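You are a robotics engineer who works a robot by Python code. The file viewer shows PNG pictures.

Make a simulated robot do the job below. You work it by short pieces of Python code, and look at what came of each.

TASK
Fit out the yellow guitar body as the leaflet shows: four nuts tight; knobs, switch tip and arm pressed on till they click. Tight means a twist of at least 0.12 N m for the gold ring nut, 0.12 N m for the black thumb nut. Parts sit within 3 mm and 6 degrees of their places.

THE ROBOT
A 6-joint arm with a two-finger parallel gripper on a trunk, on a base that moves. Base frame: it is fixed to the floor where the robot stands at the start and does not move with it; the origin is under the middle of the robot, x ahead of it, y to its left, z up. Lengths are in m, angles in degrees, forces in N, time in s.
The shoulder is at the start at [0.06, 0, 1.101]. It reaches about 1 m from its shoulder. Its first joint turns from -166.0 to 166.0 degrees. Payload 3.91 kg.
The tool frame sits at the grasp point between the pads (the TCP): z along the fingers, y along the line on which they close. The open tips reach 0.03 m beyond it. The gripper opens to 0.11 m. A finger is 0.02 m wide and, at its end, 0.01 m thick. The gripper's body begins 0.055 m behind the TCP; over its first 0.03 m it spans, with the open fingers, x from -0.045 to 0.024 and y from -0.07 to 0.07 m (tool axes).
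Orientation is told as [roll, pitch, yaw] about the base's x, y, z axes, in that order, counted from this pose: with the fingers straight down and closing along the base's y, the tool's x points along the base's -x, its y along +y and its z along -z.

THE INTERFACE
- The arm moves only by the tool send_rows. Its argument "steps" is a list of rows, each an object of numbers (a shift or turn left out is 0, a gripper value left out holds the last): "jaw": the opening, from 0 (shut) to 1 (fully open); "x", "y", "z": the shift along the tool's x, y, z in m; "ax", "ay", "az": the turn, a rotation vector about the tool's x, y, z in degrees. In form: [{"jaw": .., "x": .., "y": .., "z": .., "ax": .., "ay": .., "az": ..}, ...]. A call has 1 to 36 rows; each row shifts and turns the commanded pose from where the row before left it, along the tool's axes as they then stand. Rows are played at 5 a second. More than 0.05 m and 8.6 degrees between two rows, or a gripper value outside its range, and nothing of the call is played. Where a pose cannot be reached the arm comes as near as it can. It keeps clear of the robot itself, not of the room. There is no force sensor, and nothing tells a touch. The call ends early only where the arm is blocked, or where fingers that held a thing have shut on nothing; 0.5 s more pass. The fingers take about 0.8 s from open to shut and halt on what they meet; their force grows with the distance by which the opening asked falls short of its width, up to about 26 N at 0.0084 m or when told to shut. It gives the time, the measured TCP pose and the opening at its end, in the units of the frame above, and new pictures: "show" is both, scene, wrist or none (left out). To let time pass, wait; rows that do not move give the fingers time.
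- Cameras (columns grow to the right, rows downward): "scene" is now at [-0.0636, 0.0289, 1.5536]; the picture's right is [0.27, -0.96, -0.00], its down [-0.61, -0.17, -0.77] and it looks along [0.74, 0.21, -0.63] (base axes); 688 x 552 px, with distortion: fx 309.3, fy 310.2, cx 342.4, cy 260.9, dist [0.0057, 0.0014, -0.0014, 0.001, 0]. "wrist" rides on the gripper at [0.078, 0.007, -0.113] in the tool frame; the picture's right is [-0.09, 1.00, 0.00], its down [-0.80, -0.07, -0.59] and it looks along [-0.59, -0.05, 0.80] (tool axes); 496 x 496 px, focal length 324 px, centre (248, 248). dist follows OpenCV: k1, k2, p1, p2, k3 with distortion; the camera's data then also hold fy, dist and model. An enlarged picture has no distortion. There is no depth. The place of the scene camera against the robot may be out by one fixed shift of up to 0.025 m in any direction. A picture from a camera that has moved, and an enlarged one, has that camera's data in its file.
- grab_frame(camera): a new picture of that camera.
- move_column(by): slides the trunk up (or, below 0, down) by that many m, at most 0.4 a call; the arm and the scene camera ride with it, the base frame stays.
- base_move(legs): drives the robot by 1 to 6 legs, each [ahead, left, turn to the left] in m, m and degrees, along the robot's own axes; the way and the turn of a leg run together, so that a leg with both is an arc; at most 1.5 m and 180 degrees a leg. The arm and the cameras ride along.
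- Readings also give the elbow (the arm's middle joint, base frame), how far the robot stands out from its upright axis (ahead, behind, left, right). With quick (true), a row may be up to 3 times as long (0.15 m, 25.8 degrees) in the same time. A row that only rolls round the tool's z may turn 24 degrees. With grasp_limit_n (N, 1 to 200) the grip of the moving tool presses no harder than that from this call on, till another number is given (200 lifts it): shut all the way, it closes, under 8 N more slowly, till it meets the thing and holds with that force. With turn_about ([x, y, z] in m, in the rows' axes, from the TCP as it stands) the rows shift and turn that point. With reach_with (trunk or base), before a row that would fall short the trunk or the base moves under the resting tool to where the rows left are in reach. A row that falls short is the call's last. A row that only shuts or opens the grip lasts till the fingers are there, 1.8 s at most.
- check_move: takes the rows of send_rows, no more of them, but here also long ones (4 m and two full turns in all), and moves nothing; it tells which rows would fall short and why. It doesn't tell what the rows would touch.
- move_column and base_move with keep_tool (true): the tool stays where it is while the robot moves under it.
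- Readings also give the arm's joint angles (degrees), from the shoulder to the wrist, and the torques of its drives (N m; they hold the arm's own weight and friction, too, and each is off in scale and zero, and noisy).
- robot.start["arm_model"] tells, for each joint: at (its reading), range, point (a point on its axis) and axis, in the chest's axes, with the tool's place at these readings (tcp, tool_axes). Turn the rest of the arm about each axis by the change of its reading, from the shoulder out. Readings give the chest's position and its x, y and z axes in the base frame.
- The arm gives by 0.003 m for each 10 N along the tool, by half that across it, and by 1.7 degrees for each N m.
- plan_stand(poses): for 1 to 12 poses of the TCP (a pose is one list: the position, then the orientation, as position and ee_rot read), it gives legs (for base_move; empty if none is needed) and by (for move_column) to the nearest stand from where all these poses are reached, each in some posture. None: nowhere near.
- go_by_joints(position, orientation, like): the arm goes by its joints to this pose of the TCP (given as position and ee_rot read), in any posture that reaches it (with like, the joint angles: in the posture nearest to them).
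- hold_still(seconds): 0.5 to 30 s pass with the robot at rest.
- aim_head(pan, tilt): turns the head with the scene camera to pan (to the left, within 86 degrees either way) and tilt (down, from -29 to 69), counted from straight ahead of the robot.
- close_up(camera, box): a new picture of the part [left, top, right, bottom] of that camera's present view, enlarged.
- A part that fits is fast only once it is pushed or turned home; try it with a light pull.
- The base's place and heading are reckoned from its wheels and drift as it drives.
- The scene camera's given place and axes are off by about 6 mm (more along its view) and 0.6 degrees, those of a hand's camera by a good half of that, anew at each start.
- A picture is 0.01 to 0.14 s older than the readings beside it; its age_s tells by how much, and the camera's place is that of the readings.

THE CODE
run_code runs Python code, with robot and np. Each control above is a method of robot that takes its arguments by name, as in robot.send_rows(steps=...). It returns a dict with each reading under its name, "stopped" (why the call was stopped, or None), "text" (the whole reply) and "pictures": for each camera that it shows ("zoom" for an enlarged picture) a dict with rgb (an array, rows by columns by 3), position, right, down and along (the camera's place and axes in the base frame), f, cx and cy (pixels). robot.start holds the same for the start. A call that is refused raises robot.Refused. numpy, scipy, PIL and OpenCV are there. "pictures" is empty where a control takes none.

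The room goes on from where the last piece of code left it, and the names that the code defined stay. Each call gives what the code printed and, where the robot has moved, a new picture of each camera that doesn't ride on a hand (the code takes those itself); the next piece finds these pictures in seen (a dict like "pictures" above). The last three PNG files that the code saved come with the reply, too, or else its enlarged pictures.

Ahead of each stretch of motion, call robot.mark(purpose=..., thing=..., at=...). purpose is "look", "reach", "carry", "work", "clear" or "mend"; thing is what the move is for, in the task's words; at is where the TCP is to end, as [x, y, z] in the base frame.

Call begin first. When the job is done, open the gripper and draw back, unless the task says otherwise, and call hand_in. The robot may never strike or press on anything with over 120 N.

Request:
begin()

```text
The code runs in /workdir/runs/start0.
t: 0.0
position: [0.4475, -0.228, 1.0916]
ee_rot: [0.0, 0.0, -0.1]
grip_width: 0.1097
joint angles: [22.1, 26.5, 0.0, 91.0, 0.0, 62.4, -22.1]
joint torques: [0.83, -22.9, 0.66, -6.98, -1.07, -0.04, -0.08]
elbow: [0.1974, -0.057, 1.5074]
trunk travel left (down, up): [-0.516, 0.024]
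robot x, y, heading: [-0.0009, 0.0027, -0.2]
stands out: [0.525, 0.28, 0.28, 0.298]
chest position: [0.0016, -0.002, 1.1022]
chest axes: [[1.0, 0.0, -0.0008], [0.0, 1.0, 0.0006], [0.0008, -0.0006, 1.0]]
head pan, tilt: [15.9, 39.2]
at 0 s; pictures: scene
```

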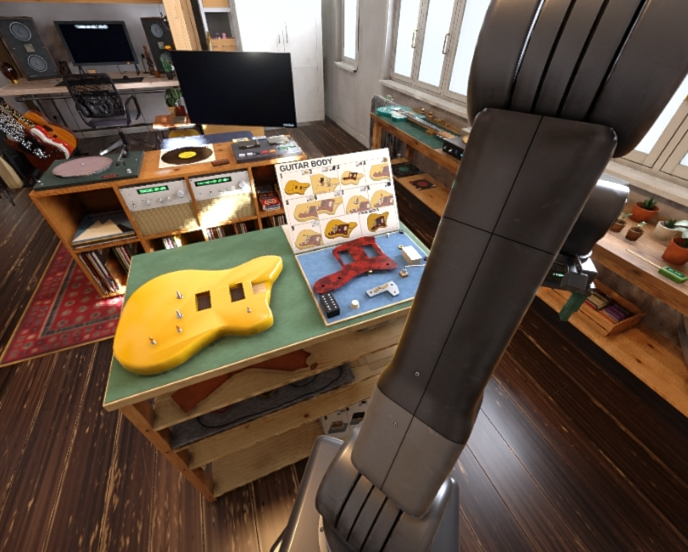

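```python
import numpy as np, cv2, json
from PIL import Image
print(robot.start.keys())
print(robot.start['arm_model'])
p=robot.start['pictures']
for k,v in p.items():
    print(k,{a:b for a,b in v.items() if a!='rgb'}, v['rgb'].shape)
r=robot.close_up(camera='scene',box=[270,140,410,260])
z=r['pictures']['zoom']; print(r['text'], z['rgb'].shape)
r=robot.close_up(camera='scene',box=[290,220,440,340])
r=robot.close_up(camera='scene',box=[105,240,295,390])
```

```text
dict_keys(['stopped', 'text', 't', 'position', 'ee_rot', 'grip_width', 'joint angles', 'joint torques', 'elbow', 'trunk travel left (down, up)', 'robot x, y, heading', 'stands out', 'chest position', 'chest axes', 'head pan, tilt', 'pictures', 'arm_model'])
{'at': [22.06, 26.55, 0.0, 91.05, 0.0, 62.4, -22.06], 'range': [[-164.0, 164.0], [-84.0, 118.0], [0.0, 0.0], [2.0, 152.0], [-164.0, 164.0], [-115.0, 115.0], [-172.0, 172.0]], 'point': [[0.0593, 0.0006, -0.1798], [0.0591, 0.0007, 0.0002], [0.1125, -0.0209, 0.1156], [0.1955, -0.0545, 0.4073], [0.2687, -0.0842, 0.3097], [0.4454, -0.2261, 0.1965], [0.4455, -0.2261, 0.1265]], 'axis': [[0.0008, -0.0006, -1.0], [0.3756, 0.9268, -0.0003], [0.0, 0.0, 0.0], [0.3756, 0.9268, -0.0003], [0.8217, -0.3331, -0.4624], [0.3755, 0.9268, -0.0003], [0.0008, -0.0007, -1.0]], 'slides': [False, False, False, False, False, False, False], 'tcp': [0.4456, -0.2262, -0.0085], 'tool_axes': [[-1.0, 0.0, -0.0008], [0.0, 1.0, -0.0007], [0.0008, -0.0007, -1.0]]}
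scene {'position': array([-0.0636,  0.0289,  1.5536]), 'right': array([ 2.732e-01, -9.620e-01, -8.000e-04]), 'down': array([-0.609 , -0.1723, -0.7742]), 'along': array([ 0.7446,  0.212 , -0.6329]), 'f': 309.3, 'cx': 342.4, 'cy': 260.9, 'fy': 310.2, 'dist': array([ 0.0057,  0.0014, -0.0014,  0.001 ,  0.    ]), 'model': 'radial', 'age_s': 0.017} (552, 688, 3)
wrist {'position': array([ 0.3698, -0.2204,  1.204 ]), 'right': array([ 0.0889,  0.996 , -0.0012]), 'down': array([ 0.8016, -0.0709,  0.5937]), 'along': array([ 0.5912, -0.0538, -0.8047]), 'f': 323.5, 'cx': 248.0, 'cy': 248.0, 'age_s': 0.026} (496, 496, 3)
4.59 times; it has an f, cx and cy of its own (548, 688, 3)
at 0 s; pictures: 002_zoom.png, 003_zoom.png, 004_zoom.png
```

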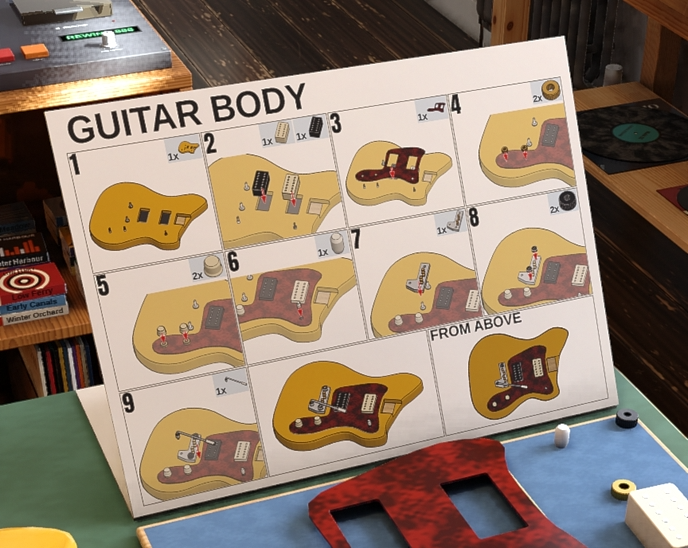

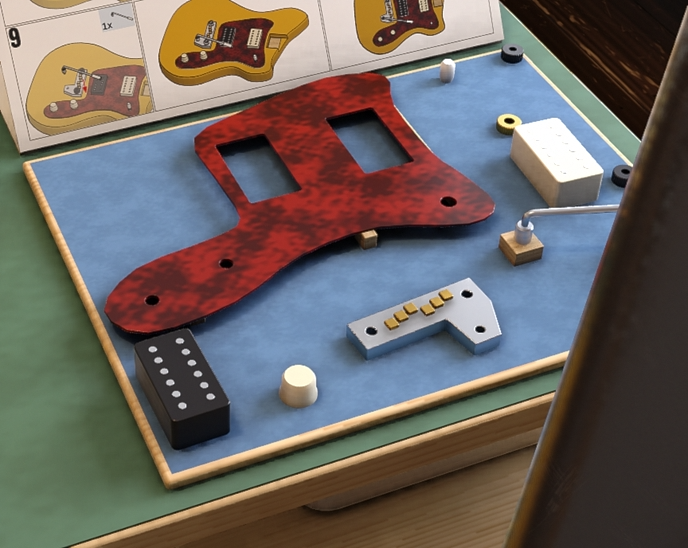

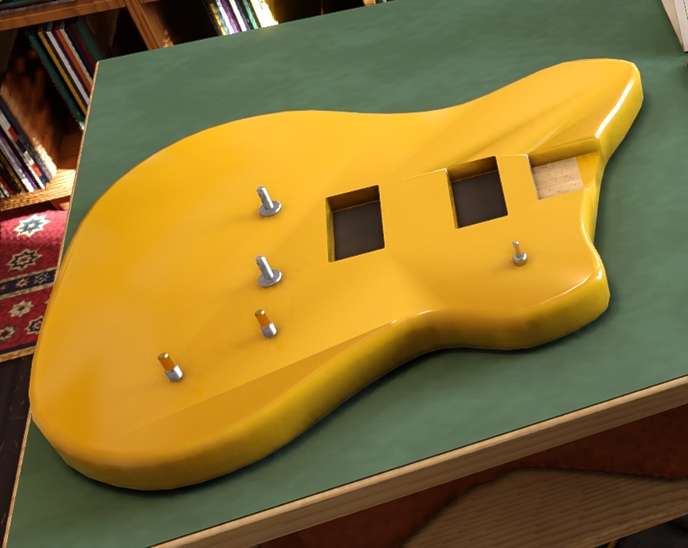

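```python
def zoom(box,cam='scene',name=None,up=1):
    r=robot.close_up(camera=cam,box=[int(round(b)) for b in box])
    z=r['pictures']['zoom']
    if name:
        im=Image.fromarray(z['rgb'])
        if up!=1: im=im.resize((int(im.width*up),int(im.height*up)),Image.LANCZOS)
        im.save(name)
    return z
a=zoom([280,160,340,208],name='a.png',up=1.5)
b=zoom([335,150,395,198],name='b.png',up=1.5)
c=zoom([285,185,345,233],name='c.png',up=1.5)
```

```text
at 0 s; pictures: a.png, b.png, c.png
```

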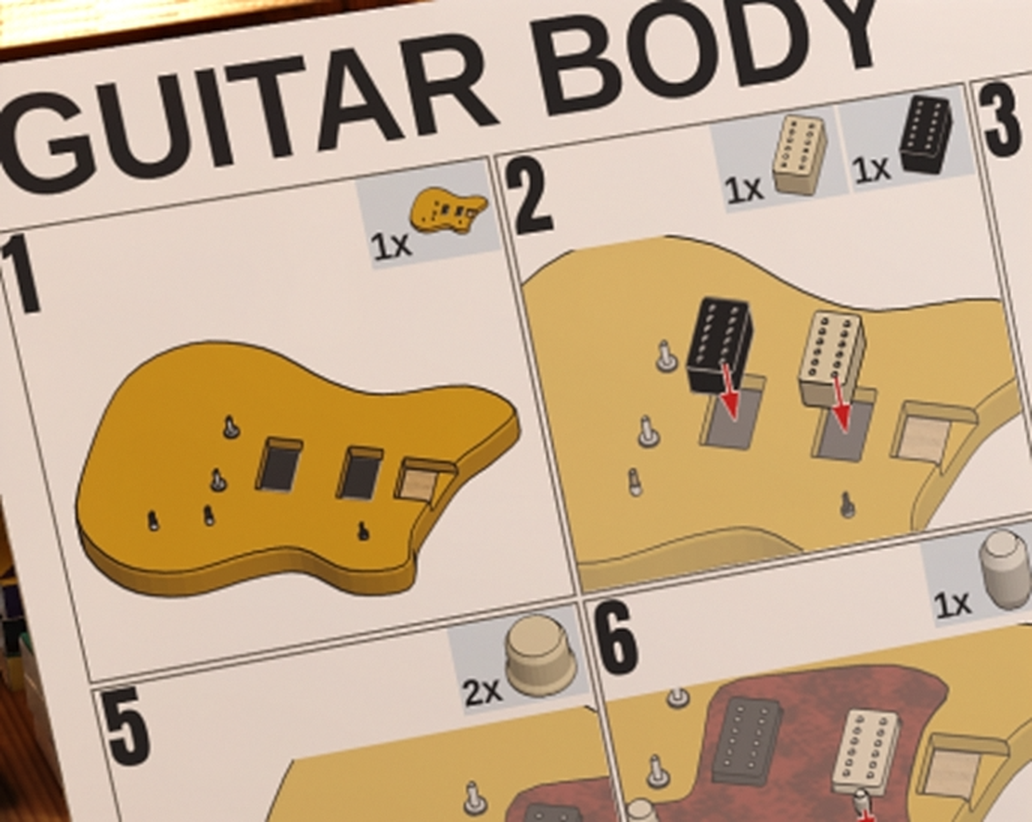

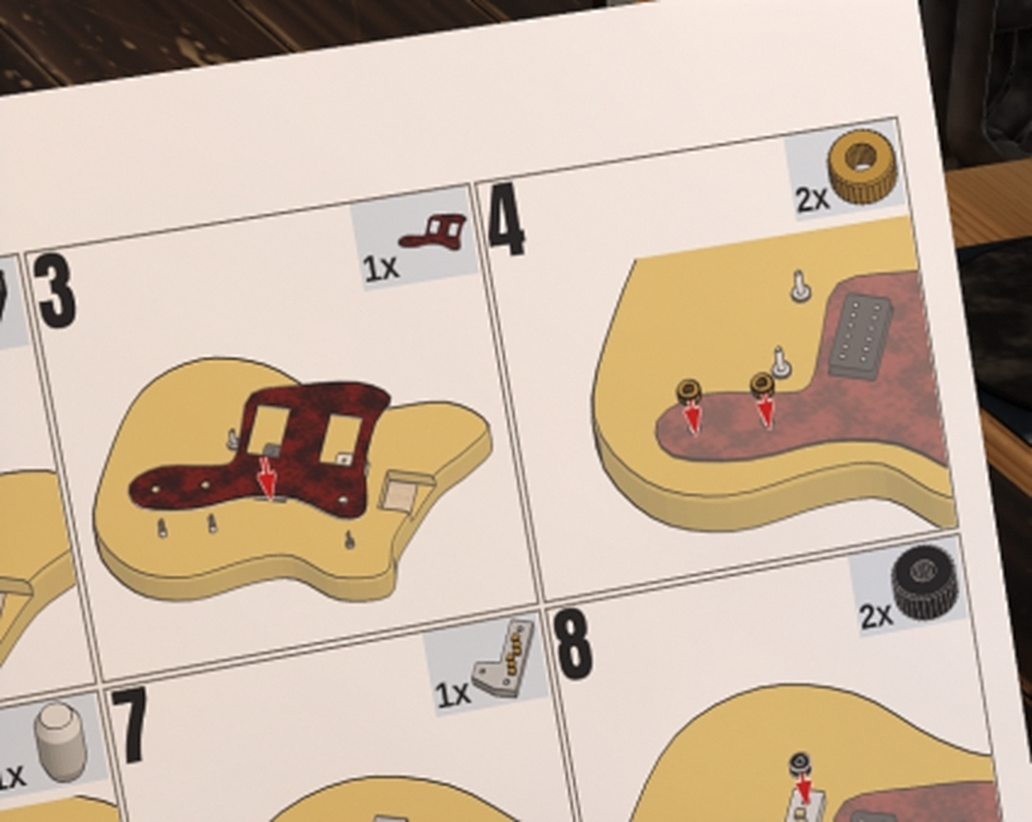

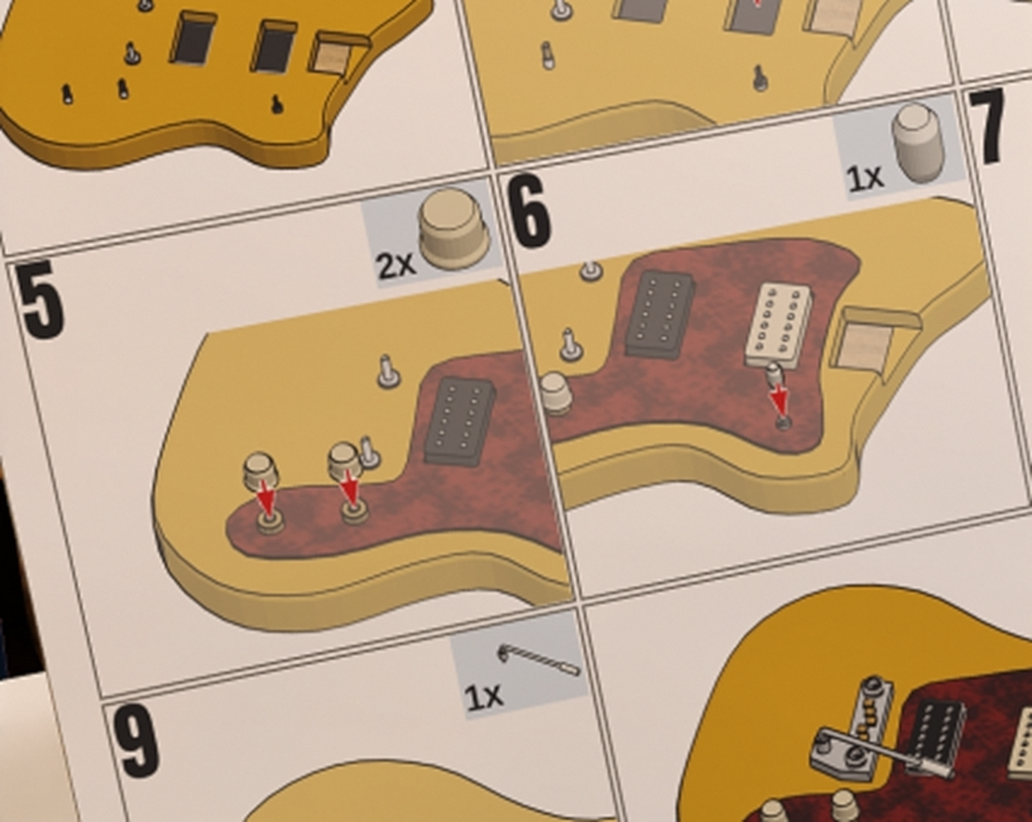

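```python
a=zoom([340,178,400,226],name='a.png',up=1.5)
b=zoom([292,212,362,260],name='b.png',up=1.5)
c=zoom([355,203,401,240],name='c.png',up=1.5)
```

```text
at 0 s; pictures: a.png, b.png, c.png
```

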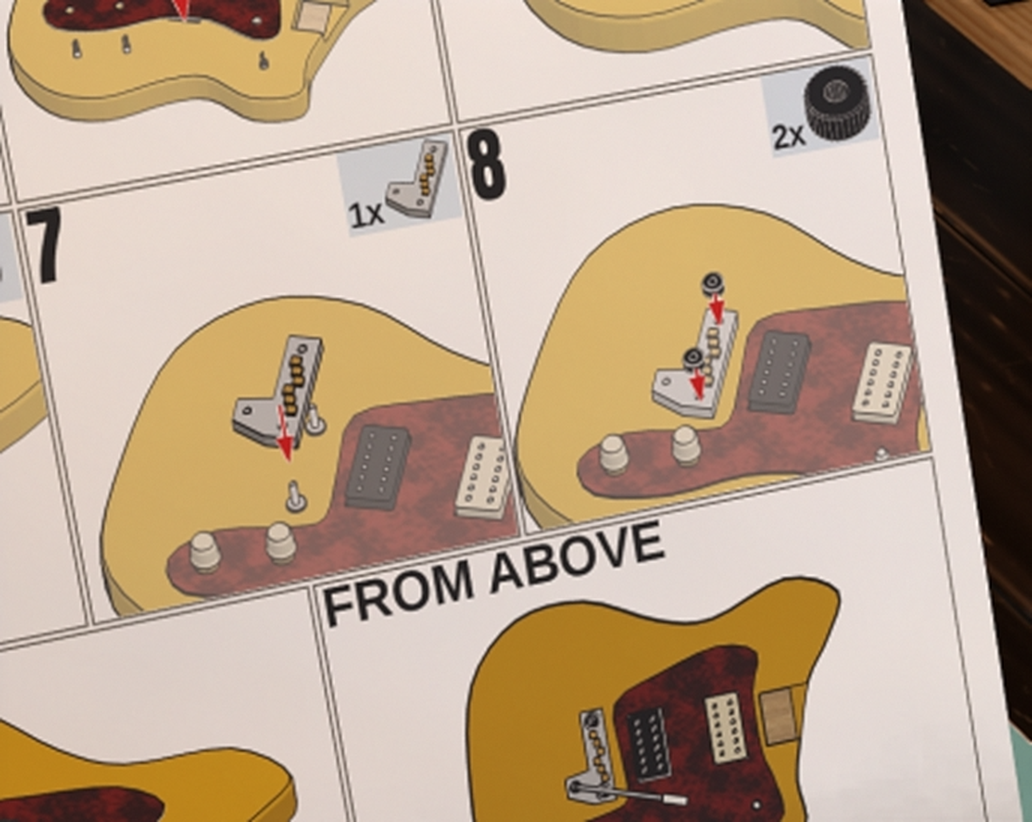

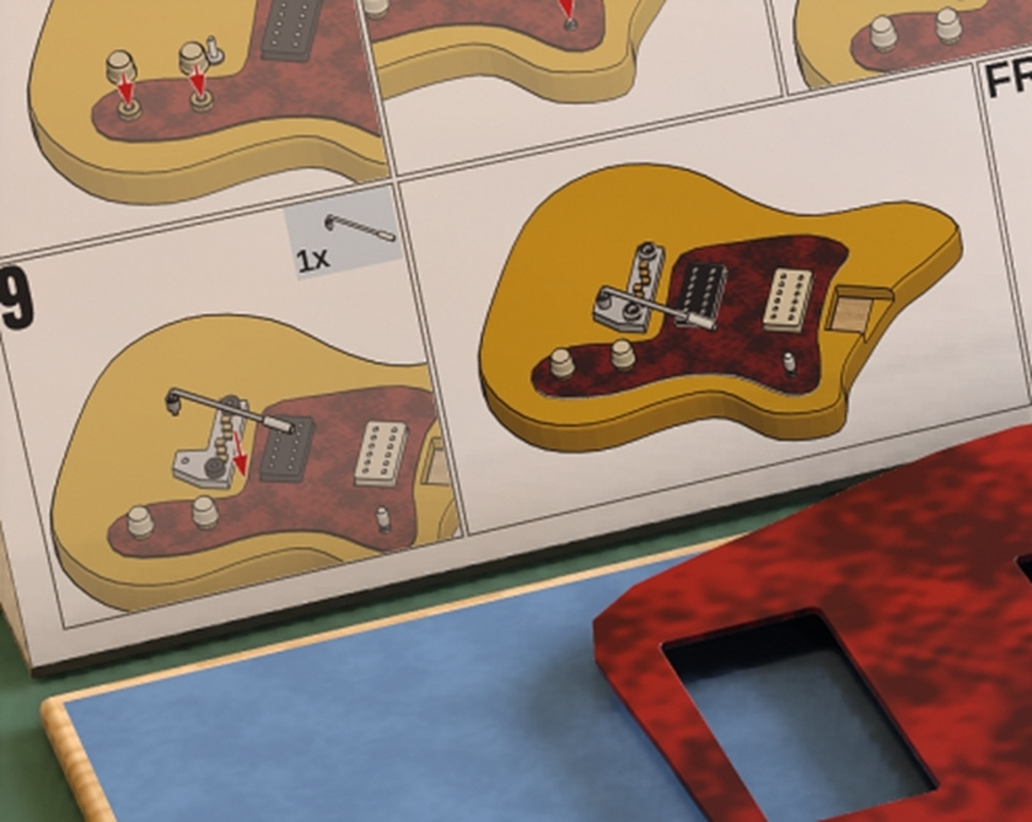

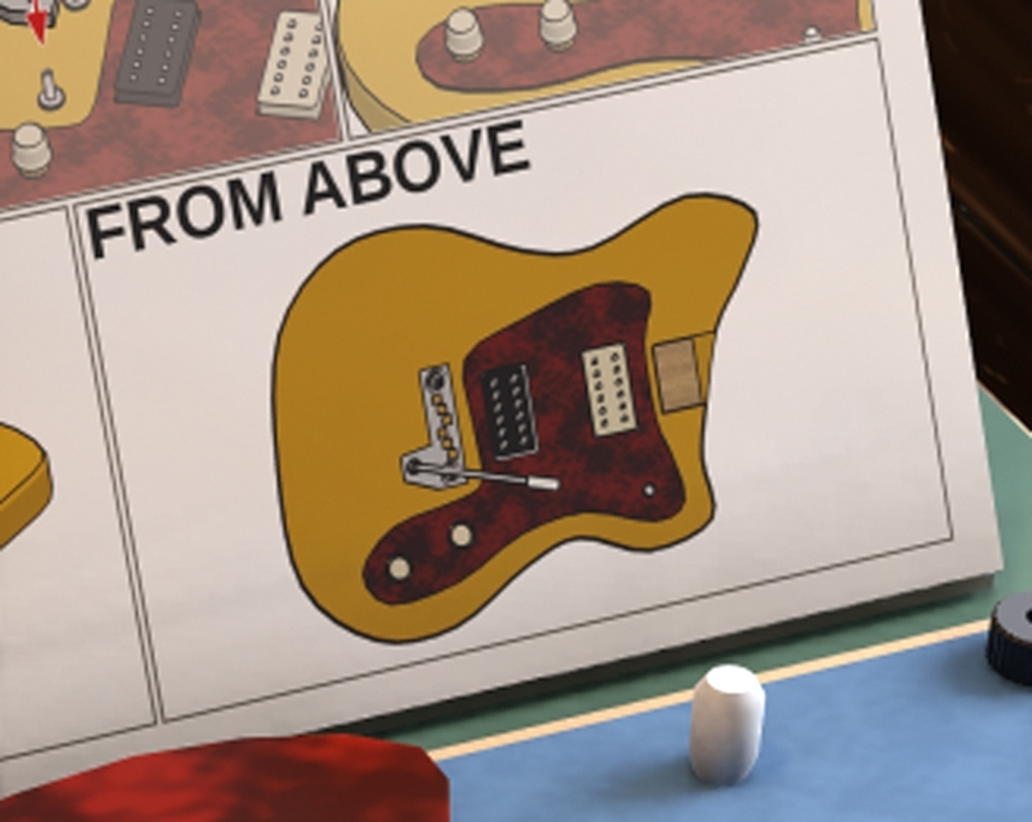

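```python
r=robot.grab_frame(camera='wrist'); w=r['pictures']['wrist']; print(r['text'])
Image.fromarray(w['rgb']).resize((992,992),Image.LANCZOS).save('a.png')
r=robot.grab_frame(camera='scene'); s=r['pictures']['scene']
Image.fromarray(s['rgb']).resize((1376,1104),Image.LANCZOS).save('b.png')
print({a:b for a,b in c.items() if a!='rgb'})
```

```text
taken
{'position': array([-0.0636,  0.0289,  1.5536]), 'right': array([ 2.732e-01, -9.620e-01, -8.000e-04]), 'down': array([-0.609 , -0.1723, -0.7742]), 'along': array([ 0.7446,  0.212 , -0.6329]), 'f': 4601.4, 'cx': -185.7, 'cy': 857.6, 'age_s': 0.017}
at 0 s; pictures: a.png, b.png
```

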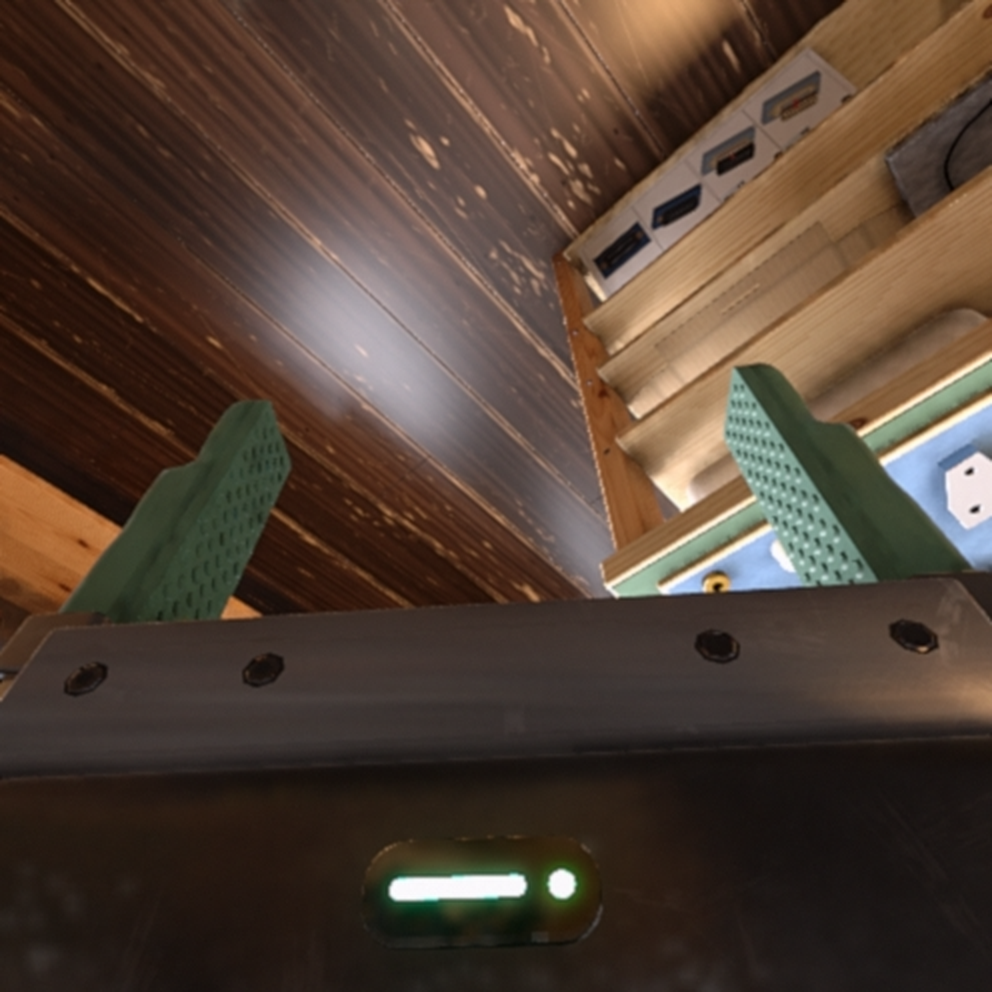

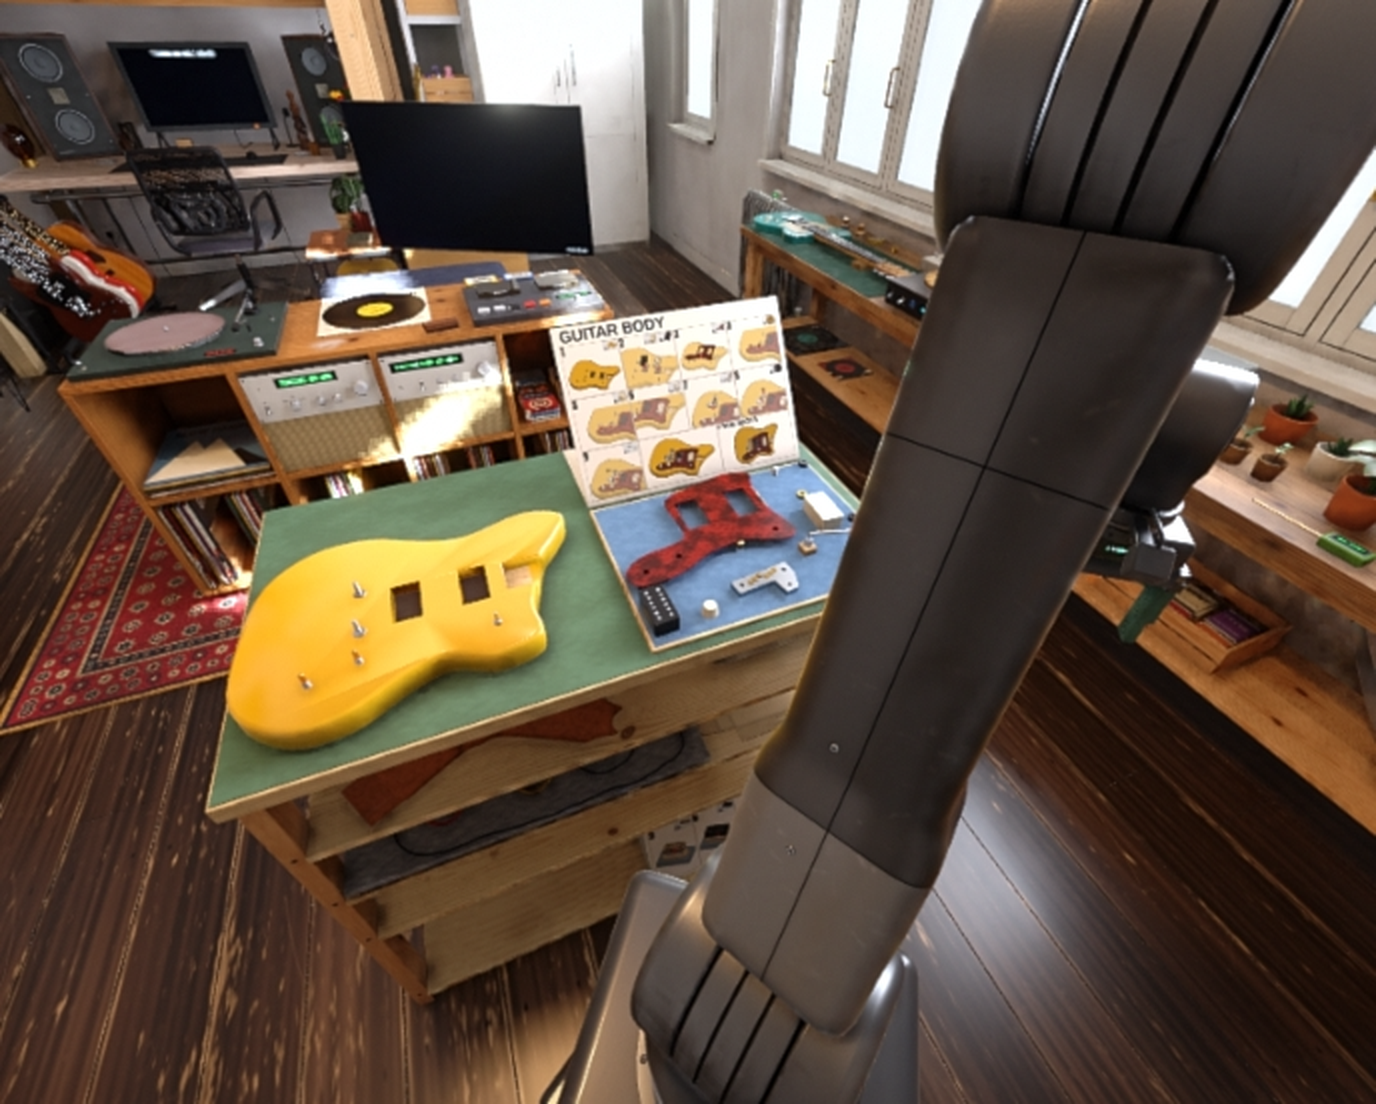

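```python
from scipy.spatial.transform import Rotation as Rot
from scipy.optimize import least_squares
np.set_printoptions(precision=4,suppress=True,linewidth=160)
def ray(p,u,v):
    x=(u-p['cx'])/p['f']; y=(v-p['cy'])/p.get('fy',p['f'])
    if 'dist' in p:
        K=np.array([[p['f'],0,p['cx']],[0,p['fy'],p['cy']],[0,0,1]])
        x,y=cv2.undistortPoints(np.array([[[u,v]]],float),K,np.array(p['dist'])).ravel()
    d=x*p['right']+y*p['down']+p['along']
    return np.array(p['position']),d/np.linalg.norm(d)
def onz(p,u,v,z):
    o,d=ray(p,u,v); return o+d*(z-o[2])/d[2]
def tri(rs):
    A=np.zeros((3,3));b=np.zeros(3)
    for o,d in rs:
        M=np.eye(3)-np.outer(d,d);A+=M;b+=M@o
    X=np.linalg.solve(A,b)
    return X,[float(np.linalg.norm(np.cross(X-o,d))) for o,d in rs]
a=zoom([360,270,410,310],name='a.png')
b=zoom([413,210,496,293],'wrist',name='b.png')
c=zoom([290,230,420,310],'wrist',name='c.png')
print({k:v for k,v in b.items() if k!='rgb'},b['rgb'].shape)
```

```text
{'position': array([ 0.3698, -0.2204,  1.204 ]), 'right': array([ 0.0889,  0.996 , -0.0012]), 'down': array([ 0.8016, -0.0709,  0.5937]), 'along': array([ 0.5912, -0.0538, -0.8047]), 'f': 1933.3, 'cx': -986.0, 'cy': 227.1, 'age_s': 0.026} (496, 496, 3)
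at 0 s; pictures: a.png, b.png, c.png
```

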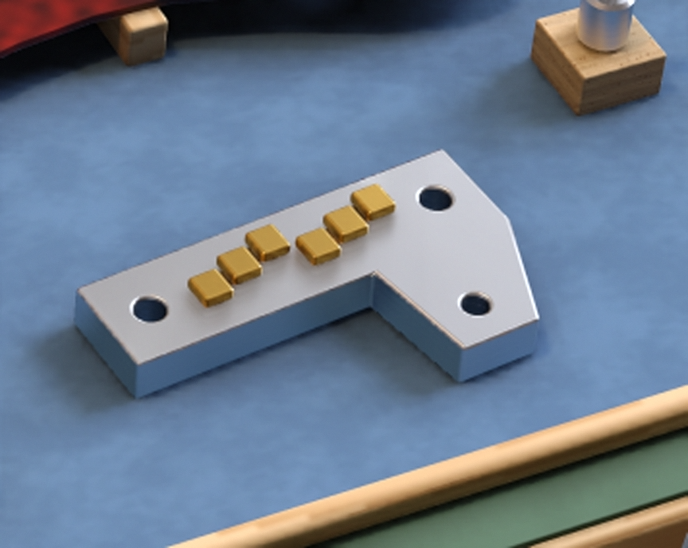

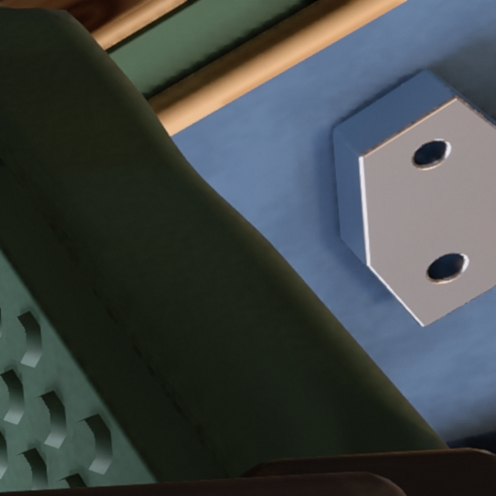

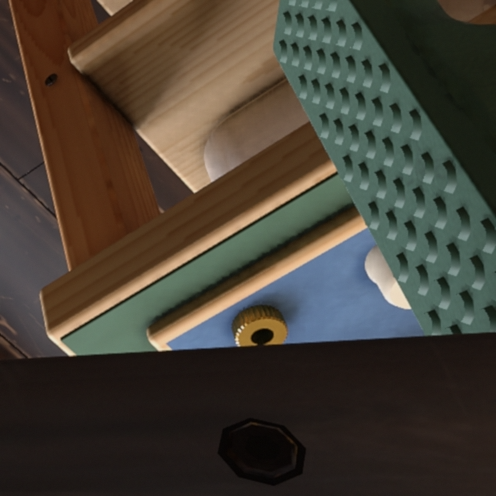

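```python
for (u,v),(u2,v2) in [((476,303),(431,154)),((436,198),(447,267)),((443,150),(422,326)),((540,318),(360,157)),((509,219),(368,264)),((462,348),(457,96))]:
    print(tri([ray(a,u,v),ray(b,u2,v2)]))
S0=s; W0=w; A0=a; B0=b; C0=c
```

```text
(array([0.6295, 0.0583, 0.8699]), [0.005899954724257601, 0.0058999547242577265])
(array([0.6616, 0.0726, 0.8693]), [0.005940711461163139, 0.005940711461163107])
(array([0.6796, 0.0737, 0.8681]), [0.005907082292357415, 0.005907082292357682])
(array([0.6291, 0.0438, 0.8696]), [0.005823492867564181, 0.005823492867564137])
(array([0.6595, 0.0553, 0.8689]), [0.005982452309304569, 0.005982452309304544])
(array([0.6153, 0.0592, 0.8693]), [0.005838281837723684, 0.00583828183772384])
at 0 s; pictures: none, as the robot has not moved
```

```python
zt=0.855
for n,(u,v),z in [('tableFL',(208,812),zt),('tableBL',(266,512),zt),('front mid',(820,615),zt),('trayFL',(654,650),zt),('trayBL',(592,512),zt),('trayBR',(803,458),zt),
  ('blackPU',(659,604),zt+.025),('creamPU',(824,506),zt+.025),('pocket1',(406,601),zt+.045),('pocket2',(474,585),zt+.045),('pot1',(308,686),zt+.045),('pot2',(359,661),zt+.045),('stud1',(359,632),zt+.045),('stud2',(359,593),zt+.045),('switch',(498,623),zt+.045),('tip',(776,470),zt),('thumb',(802,463),zt),('leafTL',(551,325),zt+.25),('leafBL',(590,508),zt),('leafBR',(800,458),zt)]:
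    print(n,onz(S0,u/2,v/2,z))
print('tableFR',onz(W0,604/2,585/2,zt), 'nut',onz(W0,716/2,585/2,zt+.01))
```

```text
tableFL [0.1117 0.6413 0.855 ]
tableBL [0.5769 1.0029 0.855 ]
front mid [0.6008 0.0065 0.855 ]
trayFL [0.4694 0.2265 0.855 ]
trayBL [0.7393 0.4331 0.855 ]
trayBR [1.0208 0.0871 0.855 ]
blackPU [0.534  0.2389 0.88  ]
creamPU [0.8384 0.029  0.88  ]
pocket1 [0.4219 0.5861 0.9   ]
pocket2 [0.4776 0.5087 0.9   ]
pot1 [0.2616 0.6159 0.9   ]
pot2 [0.3123 0.5801 0.9   ]
stud1 [0.3541 0.6128 0.9   ]
stud2 [0.417  0.6619 0.9   ]
switch [0.4208 0.4375 0.9   ]
tip [0.9633 0.133  0.855 ]
thumb [1.0021 0.0866 0.855 ]
leafTL [0.9529 0.578  1.105 ]
leafBL [0.7492 0.4412 0.855 ]
leafBR [1.0192 0.0929 0.855 ]
tableFR [ 0.7155 -0.1708  0.855 ] nut [ 0.7127 -0.0915  0.865 ]
at 0 s; pictures: none, as the robot has not moved
```

```python
import time, pickle
AM=robot.start['arm_model']
R0=np.array([[-1,0,0],[0,1,0],[0,0,-1.]])
def rpy2R(e): return Rot.from_euler('xyz',e,degrees=True).as_matrix()@R0
def R2rpy(R): return Rot.from_matrix(R@R0.T).as_euler('xyz',degrees=True)
def fk(q):
    p=np.array(AM['tcp']);R=np.array(AM['tool_axes']).T
    for i in range(6,-1,-1):
        ax=np.array(AM['axis'][i])
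        if np.linalg.norm(ax)<.5: continue
        Q=Rot.from_rotvec(ax/np.linalg.norm(ax)*np.radians(q[i]-AM['at'][i])).as_matrix()
        c=np.array(AM['point'][i]); p=c+Q@(p-c); R=Q@R
    return p,R
def ik(p,R,chest,q0=None):
    q0=np.array(AM['at'] if q0 is None else q0,float)
    def f(q):
        pp,RR=fk(q); return np.r_[(pp+chest-p)*100,Rot.from_matrix(RR@R.T).as_rotvec()*20,(q-q0)*1e-5]
    r=least_squares(f,q0); return r.x, np.linalg.norm(r.fun[:6])
def mosaic(cam,box,s=6):
    W,H=(688,552) if cam=='scene' else (496,496)
    tw,th=int(np.ceil(W/s)),int(np.ceil(H/s))
    l,t,r_,b_=[int(round(x)) for x in box]
    l=max(l,0);t=max(t,0);r_=min(r_,W);b_=min(b_,H)
    nx=max(1,int(np.ceil((r_-l-4)/(tw-4))));ny=max(1,int(np.ceil((b_-t-4)/(th-4))))
    xs=np.clip(np.linspace(l,max(l,r_-tw),nx).round().astype(int),0,W-tw);ys=np.clip(np.linspace(t,max(t,b_-th),ny).round().astype(int),0,H-th)
    f0,cx0,cy0=(309.3,342.4,260.9) if cam=='scene' else (323.5,248.,248.)
    F=f0*s;CX=(cx0-l)*s;CY=(cy0-t)*s;OW,OH=int((r_-l)*s),int((b_-t)*s)
    acc=np.zeros((OH,OW,3),np.float32);wt=np.zeros((OH,OW),np.float32)
    for y in ys:
        for x in xs:
            z=robot.close_up(camera=cam,box=[int(x),int(y),int(x+tw),int(y+th)])['pictures']['zoom']
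            k=F/z['f'];M=np.array([[k,0,CX-k*z['cx']],[0,k,CY-k*z['cy']]])
            h,w_=z['rgb'].shape[:2]
            m=np.minimum.outer(np.minimum(np.arange(h)+1,h-np.arange(h)),np.minimum(np.arange(w_)+1,w_-np.arange(w_))).astype(np.float32)
            mw=cv2.warpAffine(m,M,(OW,OH))
            acc+=cv2.warpAffine(z['rgb'].astype(np.float32),M,(OW,OH),flags=cv2.INTER_CUBIC,borderMode=cv2.BORDER_REPLICATE)*mw[...,None];wt+=mw
    out={k:z[k] for k in ('position','right','down','along')}
    out.update(f=F,cx=CX,cy=CY,rgb=np.clip(acc/np.maximum(wt,1e-6)[...,None],0,255).astype(np.uint8),cam=cam)
    return out
t0=time.time()
SM0=mosaic('scene',[95,140,440,415]); print(time.time()-t0,SM0['rgb'].shape)
def proj(p,X):
    d=np.asarray(X,float)-p['position']; z=d@p['along']
    return np.stack([p['cx']+p['f']*(d@p['right'])/z,p['cy']+p.get('fy',p['f'])*(d@p['down'])/z],-1)
def ortho(p,c,z,size,res,ang=0):
    # top view; picture up = direction ang, centre c
    w,h=int(size[0]/res),int(size[1]/res)
    up=np.array([np.cos(np.radians(ang)),np.sin(np.radians(ang)),0]);rt=np.array([up[1],-up[0],0])
    U,V=np.meshgrid(np.arange(w),np.arange(h))
    f=lambda U,V: np.array([c[0],c[1],z])+((np.asarray(U)-w/2)*res)[...,None]*rt-((np.asarray(V)-h/2)*res)[...,None]*up
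    uv=proj(p,f(U,V)).astype(np.float32)
    return cv2.remap(p['rgb'],uv[...,0],uv[...,1],cv2.INTER_CUBIC),f
im,f=ortho(SM0,(0.6,0.4),0.875,(1.1,0.55),0.0007,36.7); Image.fromarray(im).save('a.png')
chest=np.array([0.216,-0.069,1.102])
for n,p in [('thumb',(1.0,0.087,.885)),('stud2',(.417,.662,.95)),('stud2hi',(.417,.662,1.03)),('pot1',(.26,.616,.94)),('nut',(.713,-.09,.885)),('blackPU',(.534,.239,.9))]:
    print(n,ik(np.array(p),rpy2R([0,0,36.7]),chest))
```

```text
42.48329496383667 (1650, 2070, 3)
thumb (array([-17.1352,  77.5811,  -0.    ,  29.5534,   0.0551,  72.9013, -19.5811]), np.float64(5.221747402766069e-08))
stud2 (array([-84.0279,  73.2831,   0.    ,  27.8041,   0.0571,  78.8856,  47.3167]), np.float64(6.264217089711542e-08))
stud2hi (array([-84.0223,  69.085 ,   0.    ,  23.6192,   0.0568,  87.2686,  47.3191]), np.float64(7.260489545493332e-08))
pot1 (array([-96.7268,  64.8929,   0.    ,  47.6819,   0.0512,  67.3878,  60.0071]), np.float64(4.5262685911420225e-08))
nut (array([ -5.7088,  48.6878,  -0.    , 100.1308,   0.0797,  31.2258, -31.0602]), np.float64(1.6055192669975164e-08))
blackPU (array([-59.2208,  44.4657,   0.    , 106.4884,   0.1223,  29.042 ,  22.4131]), np.float64(5.599453632602411e-08))
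at 0 s; pictures: a.png
```

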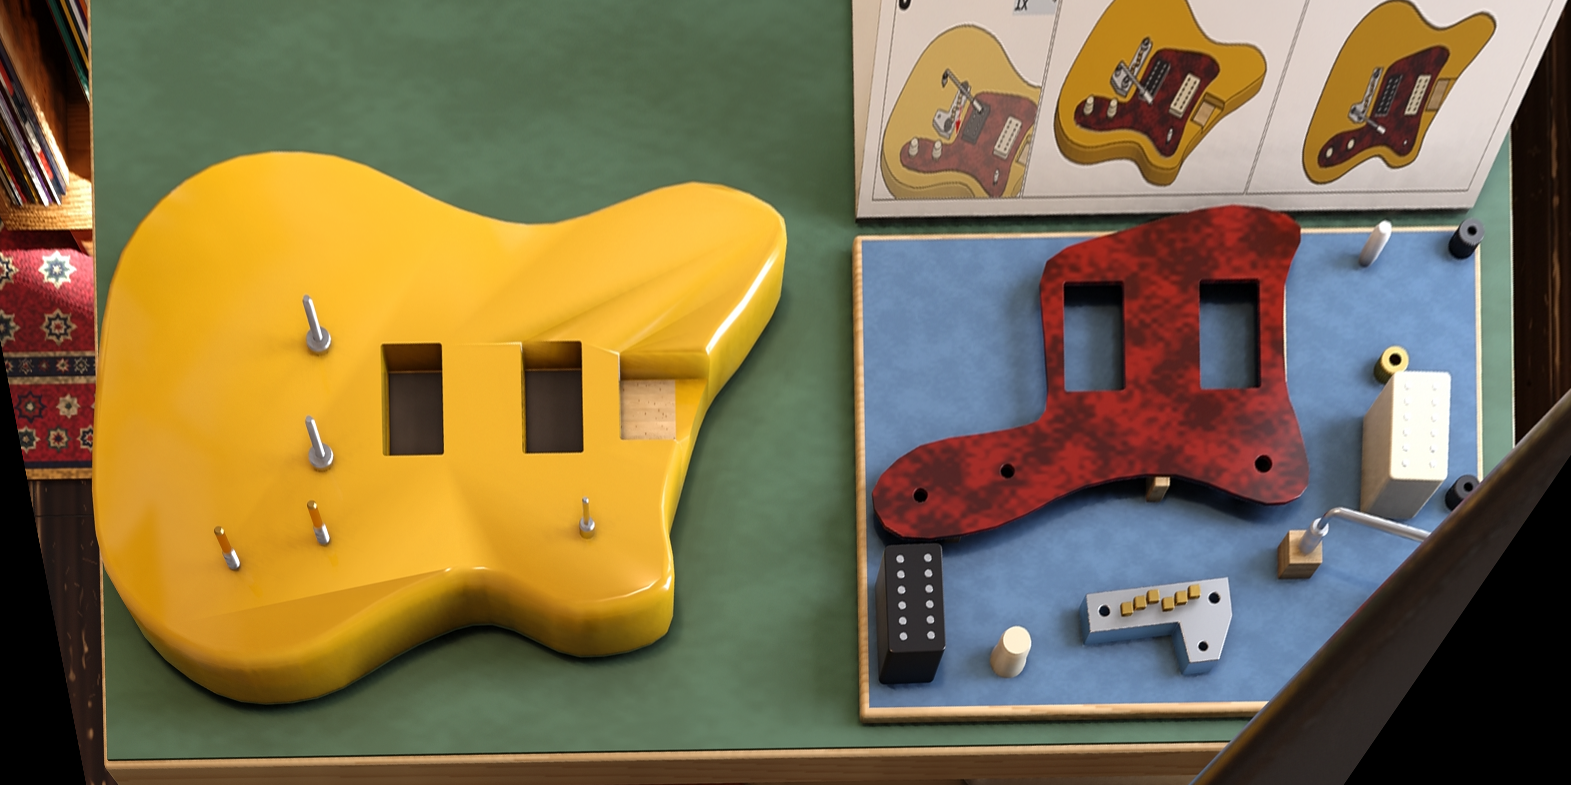

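```python
robot.mark(purpose='reach',thing='black pickup (stand at the bench)',at=[0.6625,-0.288,1.09])
r=robot.base_move(legs=[[0.215,-0.06,0]])
print(r['text']); LAST=r
```

```text
t: 2.0
position: [0.6636, -0.2859, 1.091]
ee_rot: [0.1, 0.1, -0.1]
grip_width: 0.1097
joint angles: [22.1, 26.6, 0.0, 90.9, 0.0, 62.5, -22.1]
joint torques: [0.86, -22.68, 1.42, -6.6, -1.0, -0.11, -0.08]
elbow: [0.4115, -0.1155, 1.5087]
trunk travel left (down, up): [-0.516, 0.024]
robot x, y, heading: [0.2152, -0.0555, -0.1]
stands out: [0.526, 0.28, 0.28, 0.298]
chest position: [0.2156, -0.0595, 1.1009]
chest axes: [[1.0, -0.0004, -0.001], [0.0004, 1.0, 0.0007], [0.001, -0.0007, 1.0]]
head pan, tilt: [15.9, 39.2]
at 2 s; pictures: scene
```

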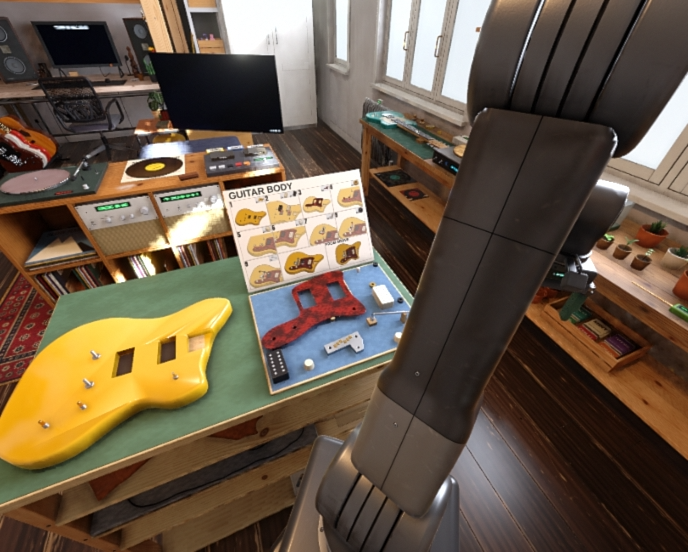

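```python
SM1=mosaic('scene',[0,160,420,470])
robot.mark(purpose='look',thing='guitar body and parts',at=LAST['position'])
r=robot.aim_head(pan=52,tilt=46); print(r['text']); LAST=r
print({k:v for k,v in r['pictures']['scene'].items() if k!='rgb'})
im,f=ortho(SM1,(0.6,0.35),0.875,(1.1,0.55),0.0007,37.6); Image.fromarray(im).save('a.png')
```

```text
t: 3.4
position: [0.6634, -0.2858, 1.0914]
ee_rot: [0.1, 0.1, -0.1]
grip_width: 0.1097
joint angles: [22.1, 26.6, 0.0, 90.9, 0.0, 62.5, -22.1]
joint torques: [0.72, -22.49, 1.61, -6.61, -0.98, -0.1, 0.01]
elbow: [0.4124, -0.1145, 1.5076]
trunk travel left (down, up): [-0.516, 0.024]
robot x, y, heading: [0.2154, -0.0555, -0.1]
stands out: [0.526, 0.28, 0.28, 0.298]
chest position: [0.2155, -0.0594, 1.1009]
chest axes: [[1.0, -0.0004, -0.0008], [0.0004, 1.0, 0.0006], [0.0008, -0.0006, 1.0]]
head pan, tilt: [51.9, 45.9]
{'position': array([0.109 , 0.0211, 1.5413]), 'right': array([ 0.7869, -0.6171, -0.001 ]), 'down': array([-0.4437, -0.5647, -0.6958]), 'along': array([ 0.4289,  0.548 , -0.7182]), 'f': 309.3, 'cx': 342.4, 'cy': 260.9, 'fy': 310.2, 'dist': array([ 0.0057,  0.0014, -0.0014,  0.001 ,  0.    ]), 'model': 'radial', 'age_s': 0.02}
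at 3 s; pictures: scene, a.png
```

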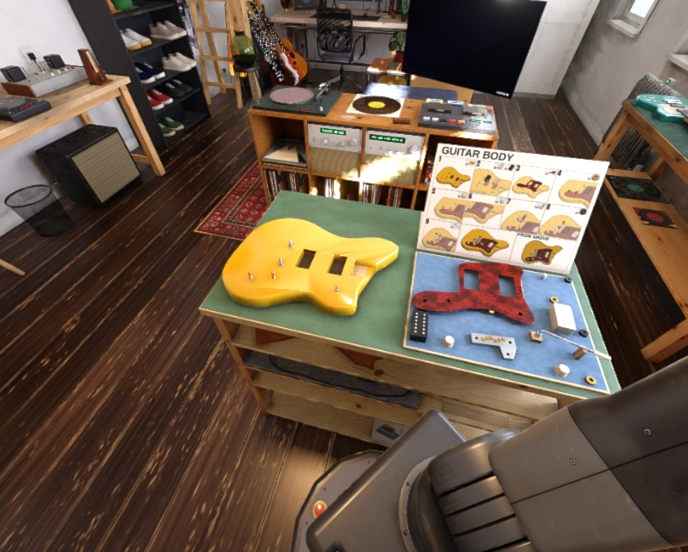

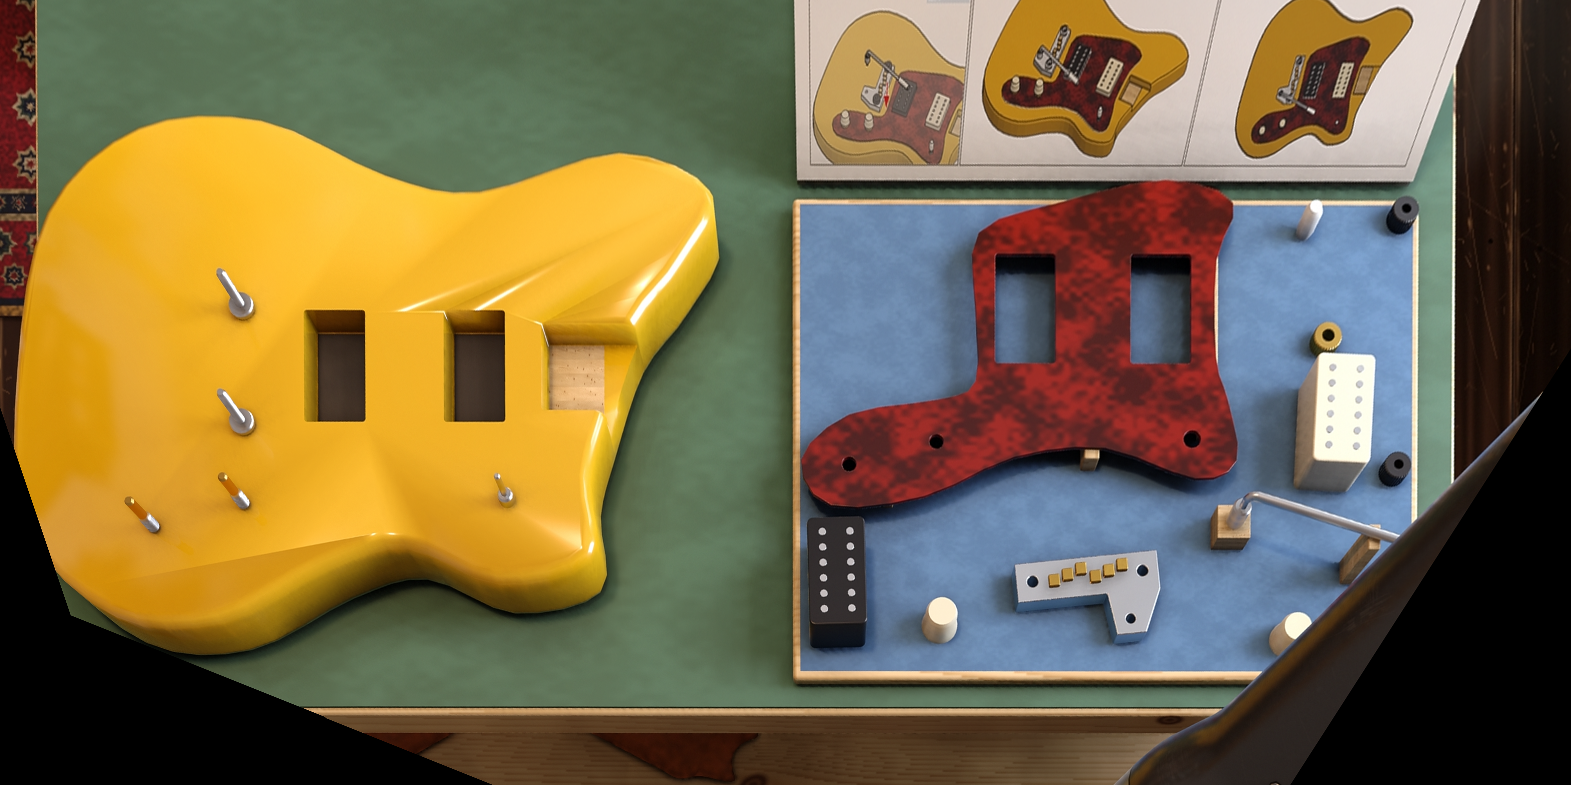

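```python
SM2=mosaic('scene',[195,135,630,405])
def crop(p,box,name=None,up=1,grid=0):
    l,t,r_,b_=[int(x) for x in box]
    im=Image.fromarray(p['rgb']).crop((l,t,r_,b_))
    if up!=1: im=im.resize((int(im.width*up),int(im.height*up)),Image.BICUBIC)
    if name: im.save(name)
    return im
print(SM2['rgb'].shape)
crop(SM2,[1230,660,2560,1600],'a.png')
crop(SM2,[120,460,1260,1120],'b.png')
crop(SM2,[1300,20,2520,860],'c.png')
pickle.dump(dict(SM0=SM0,SM1=SM1,SM2=SM2),open('sm.pkl','wb'))
```

```text
(1620, 2610, 3)
at 3 s; pictures: a.png, b.png, c.png
```

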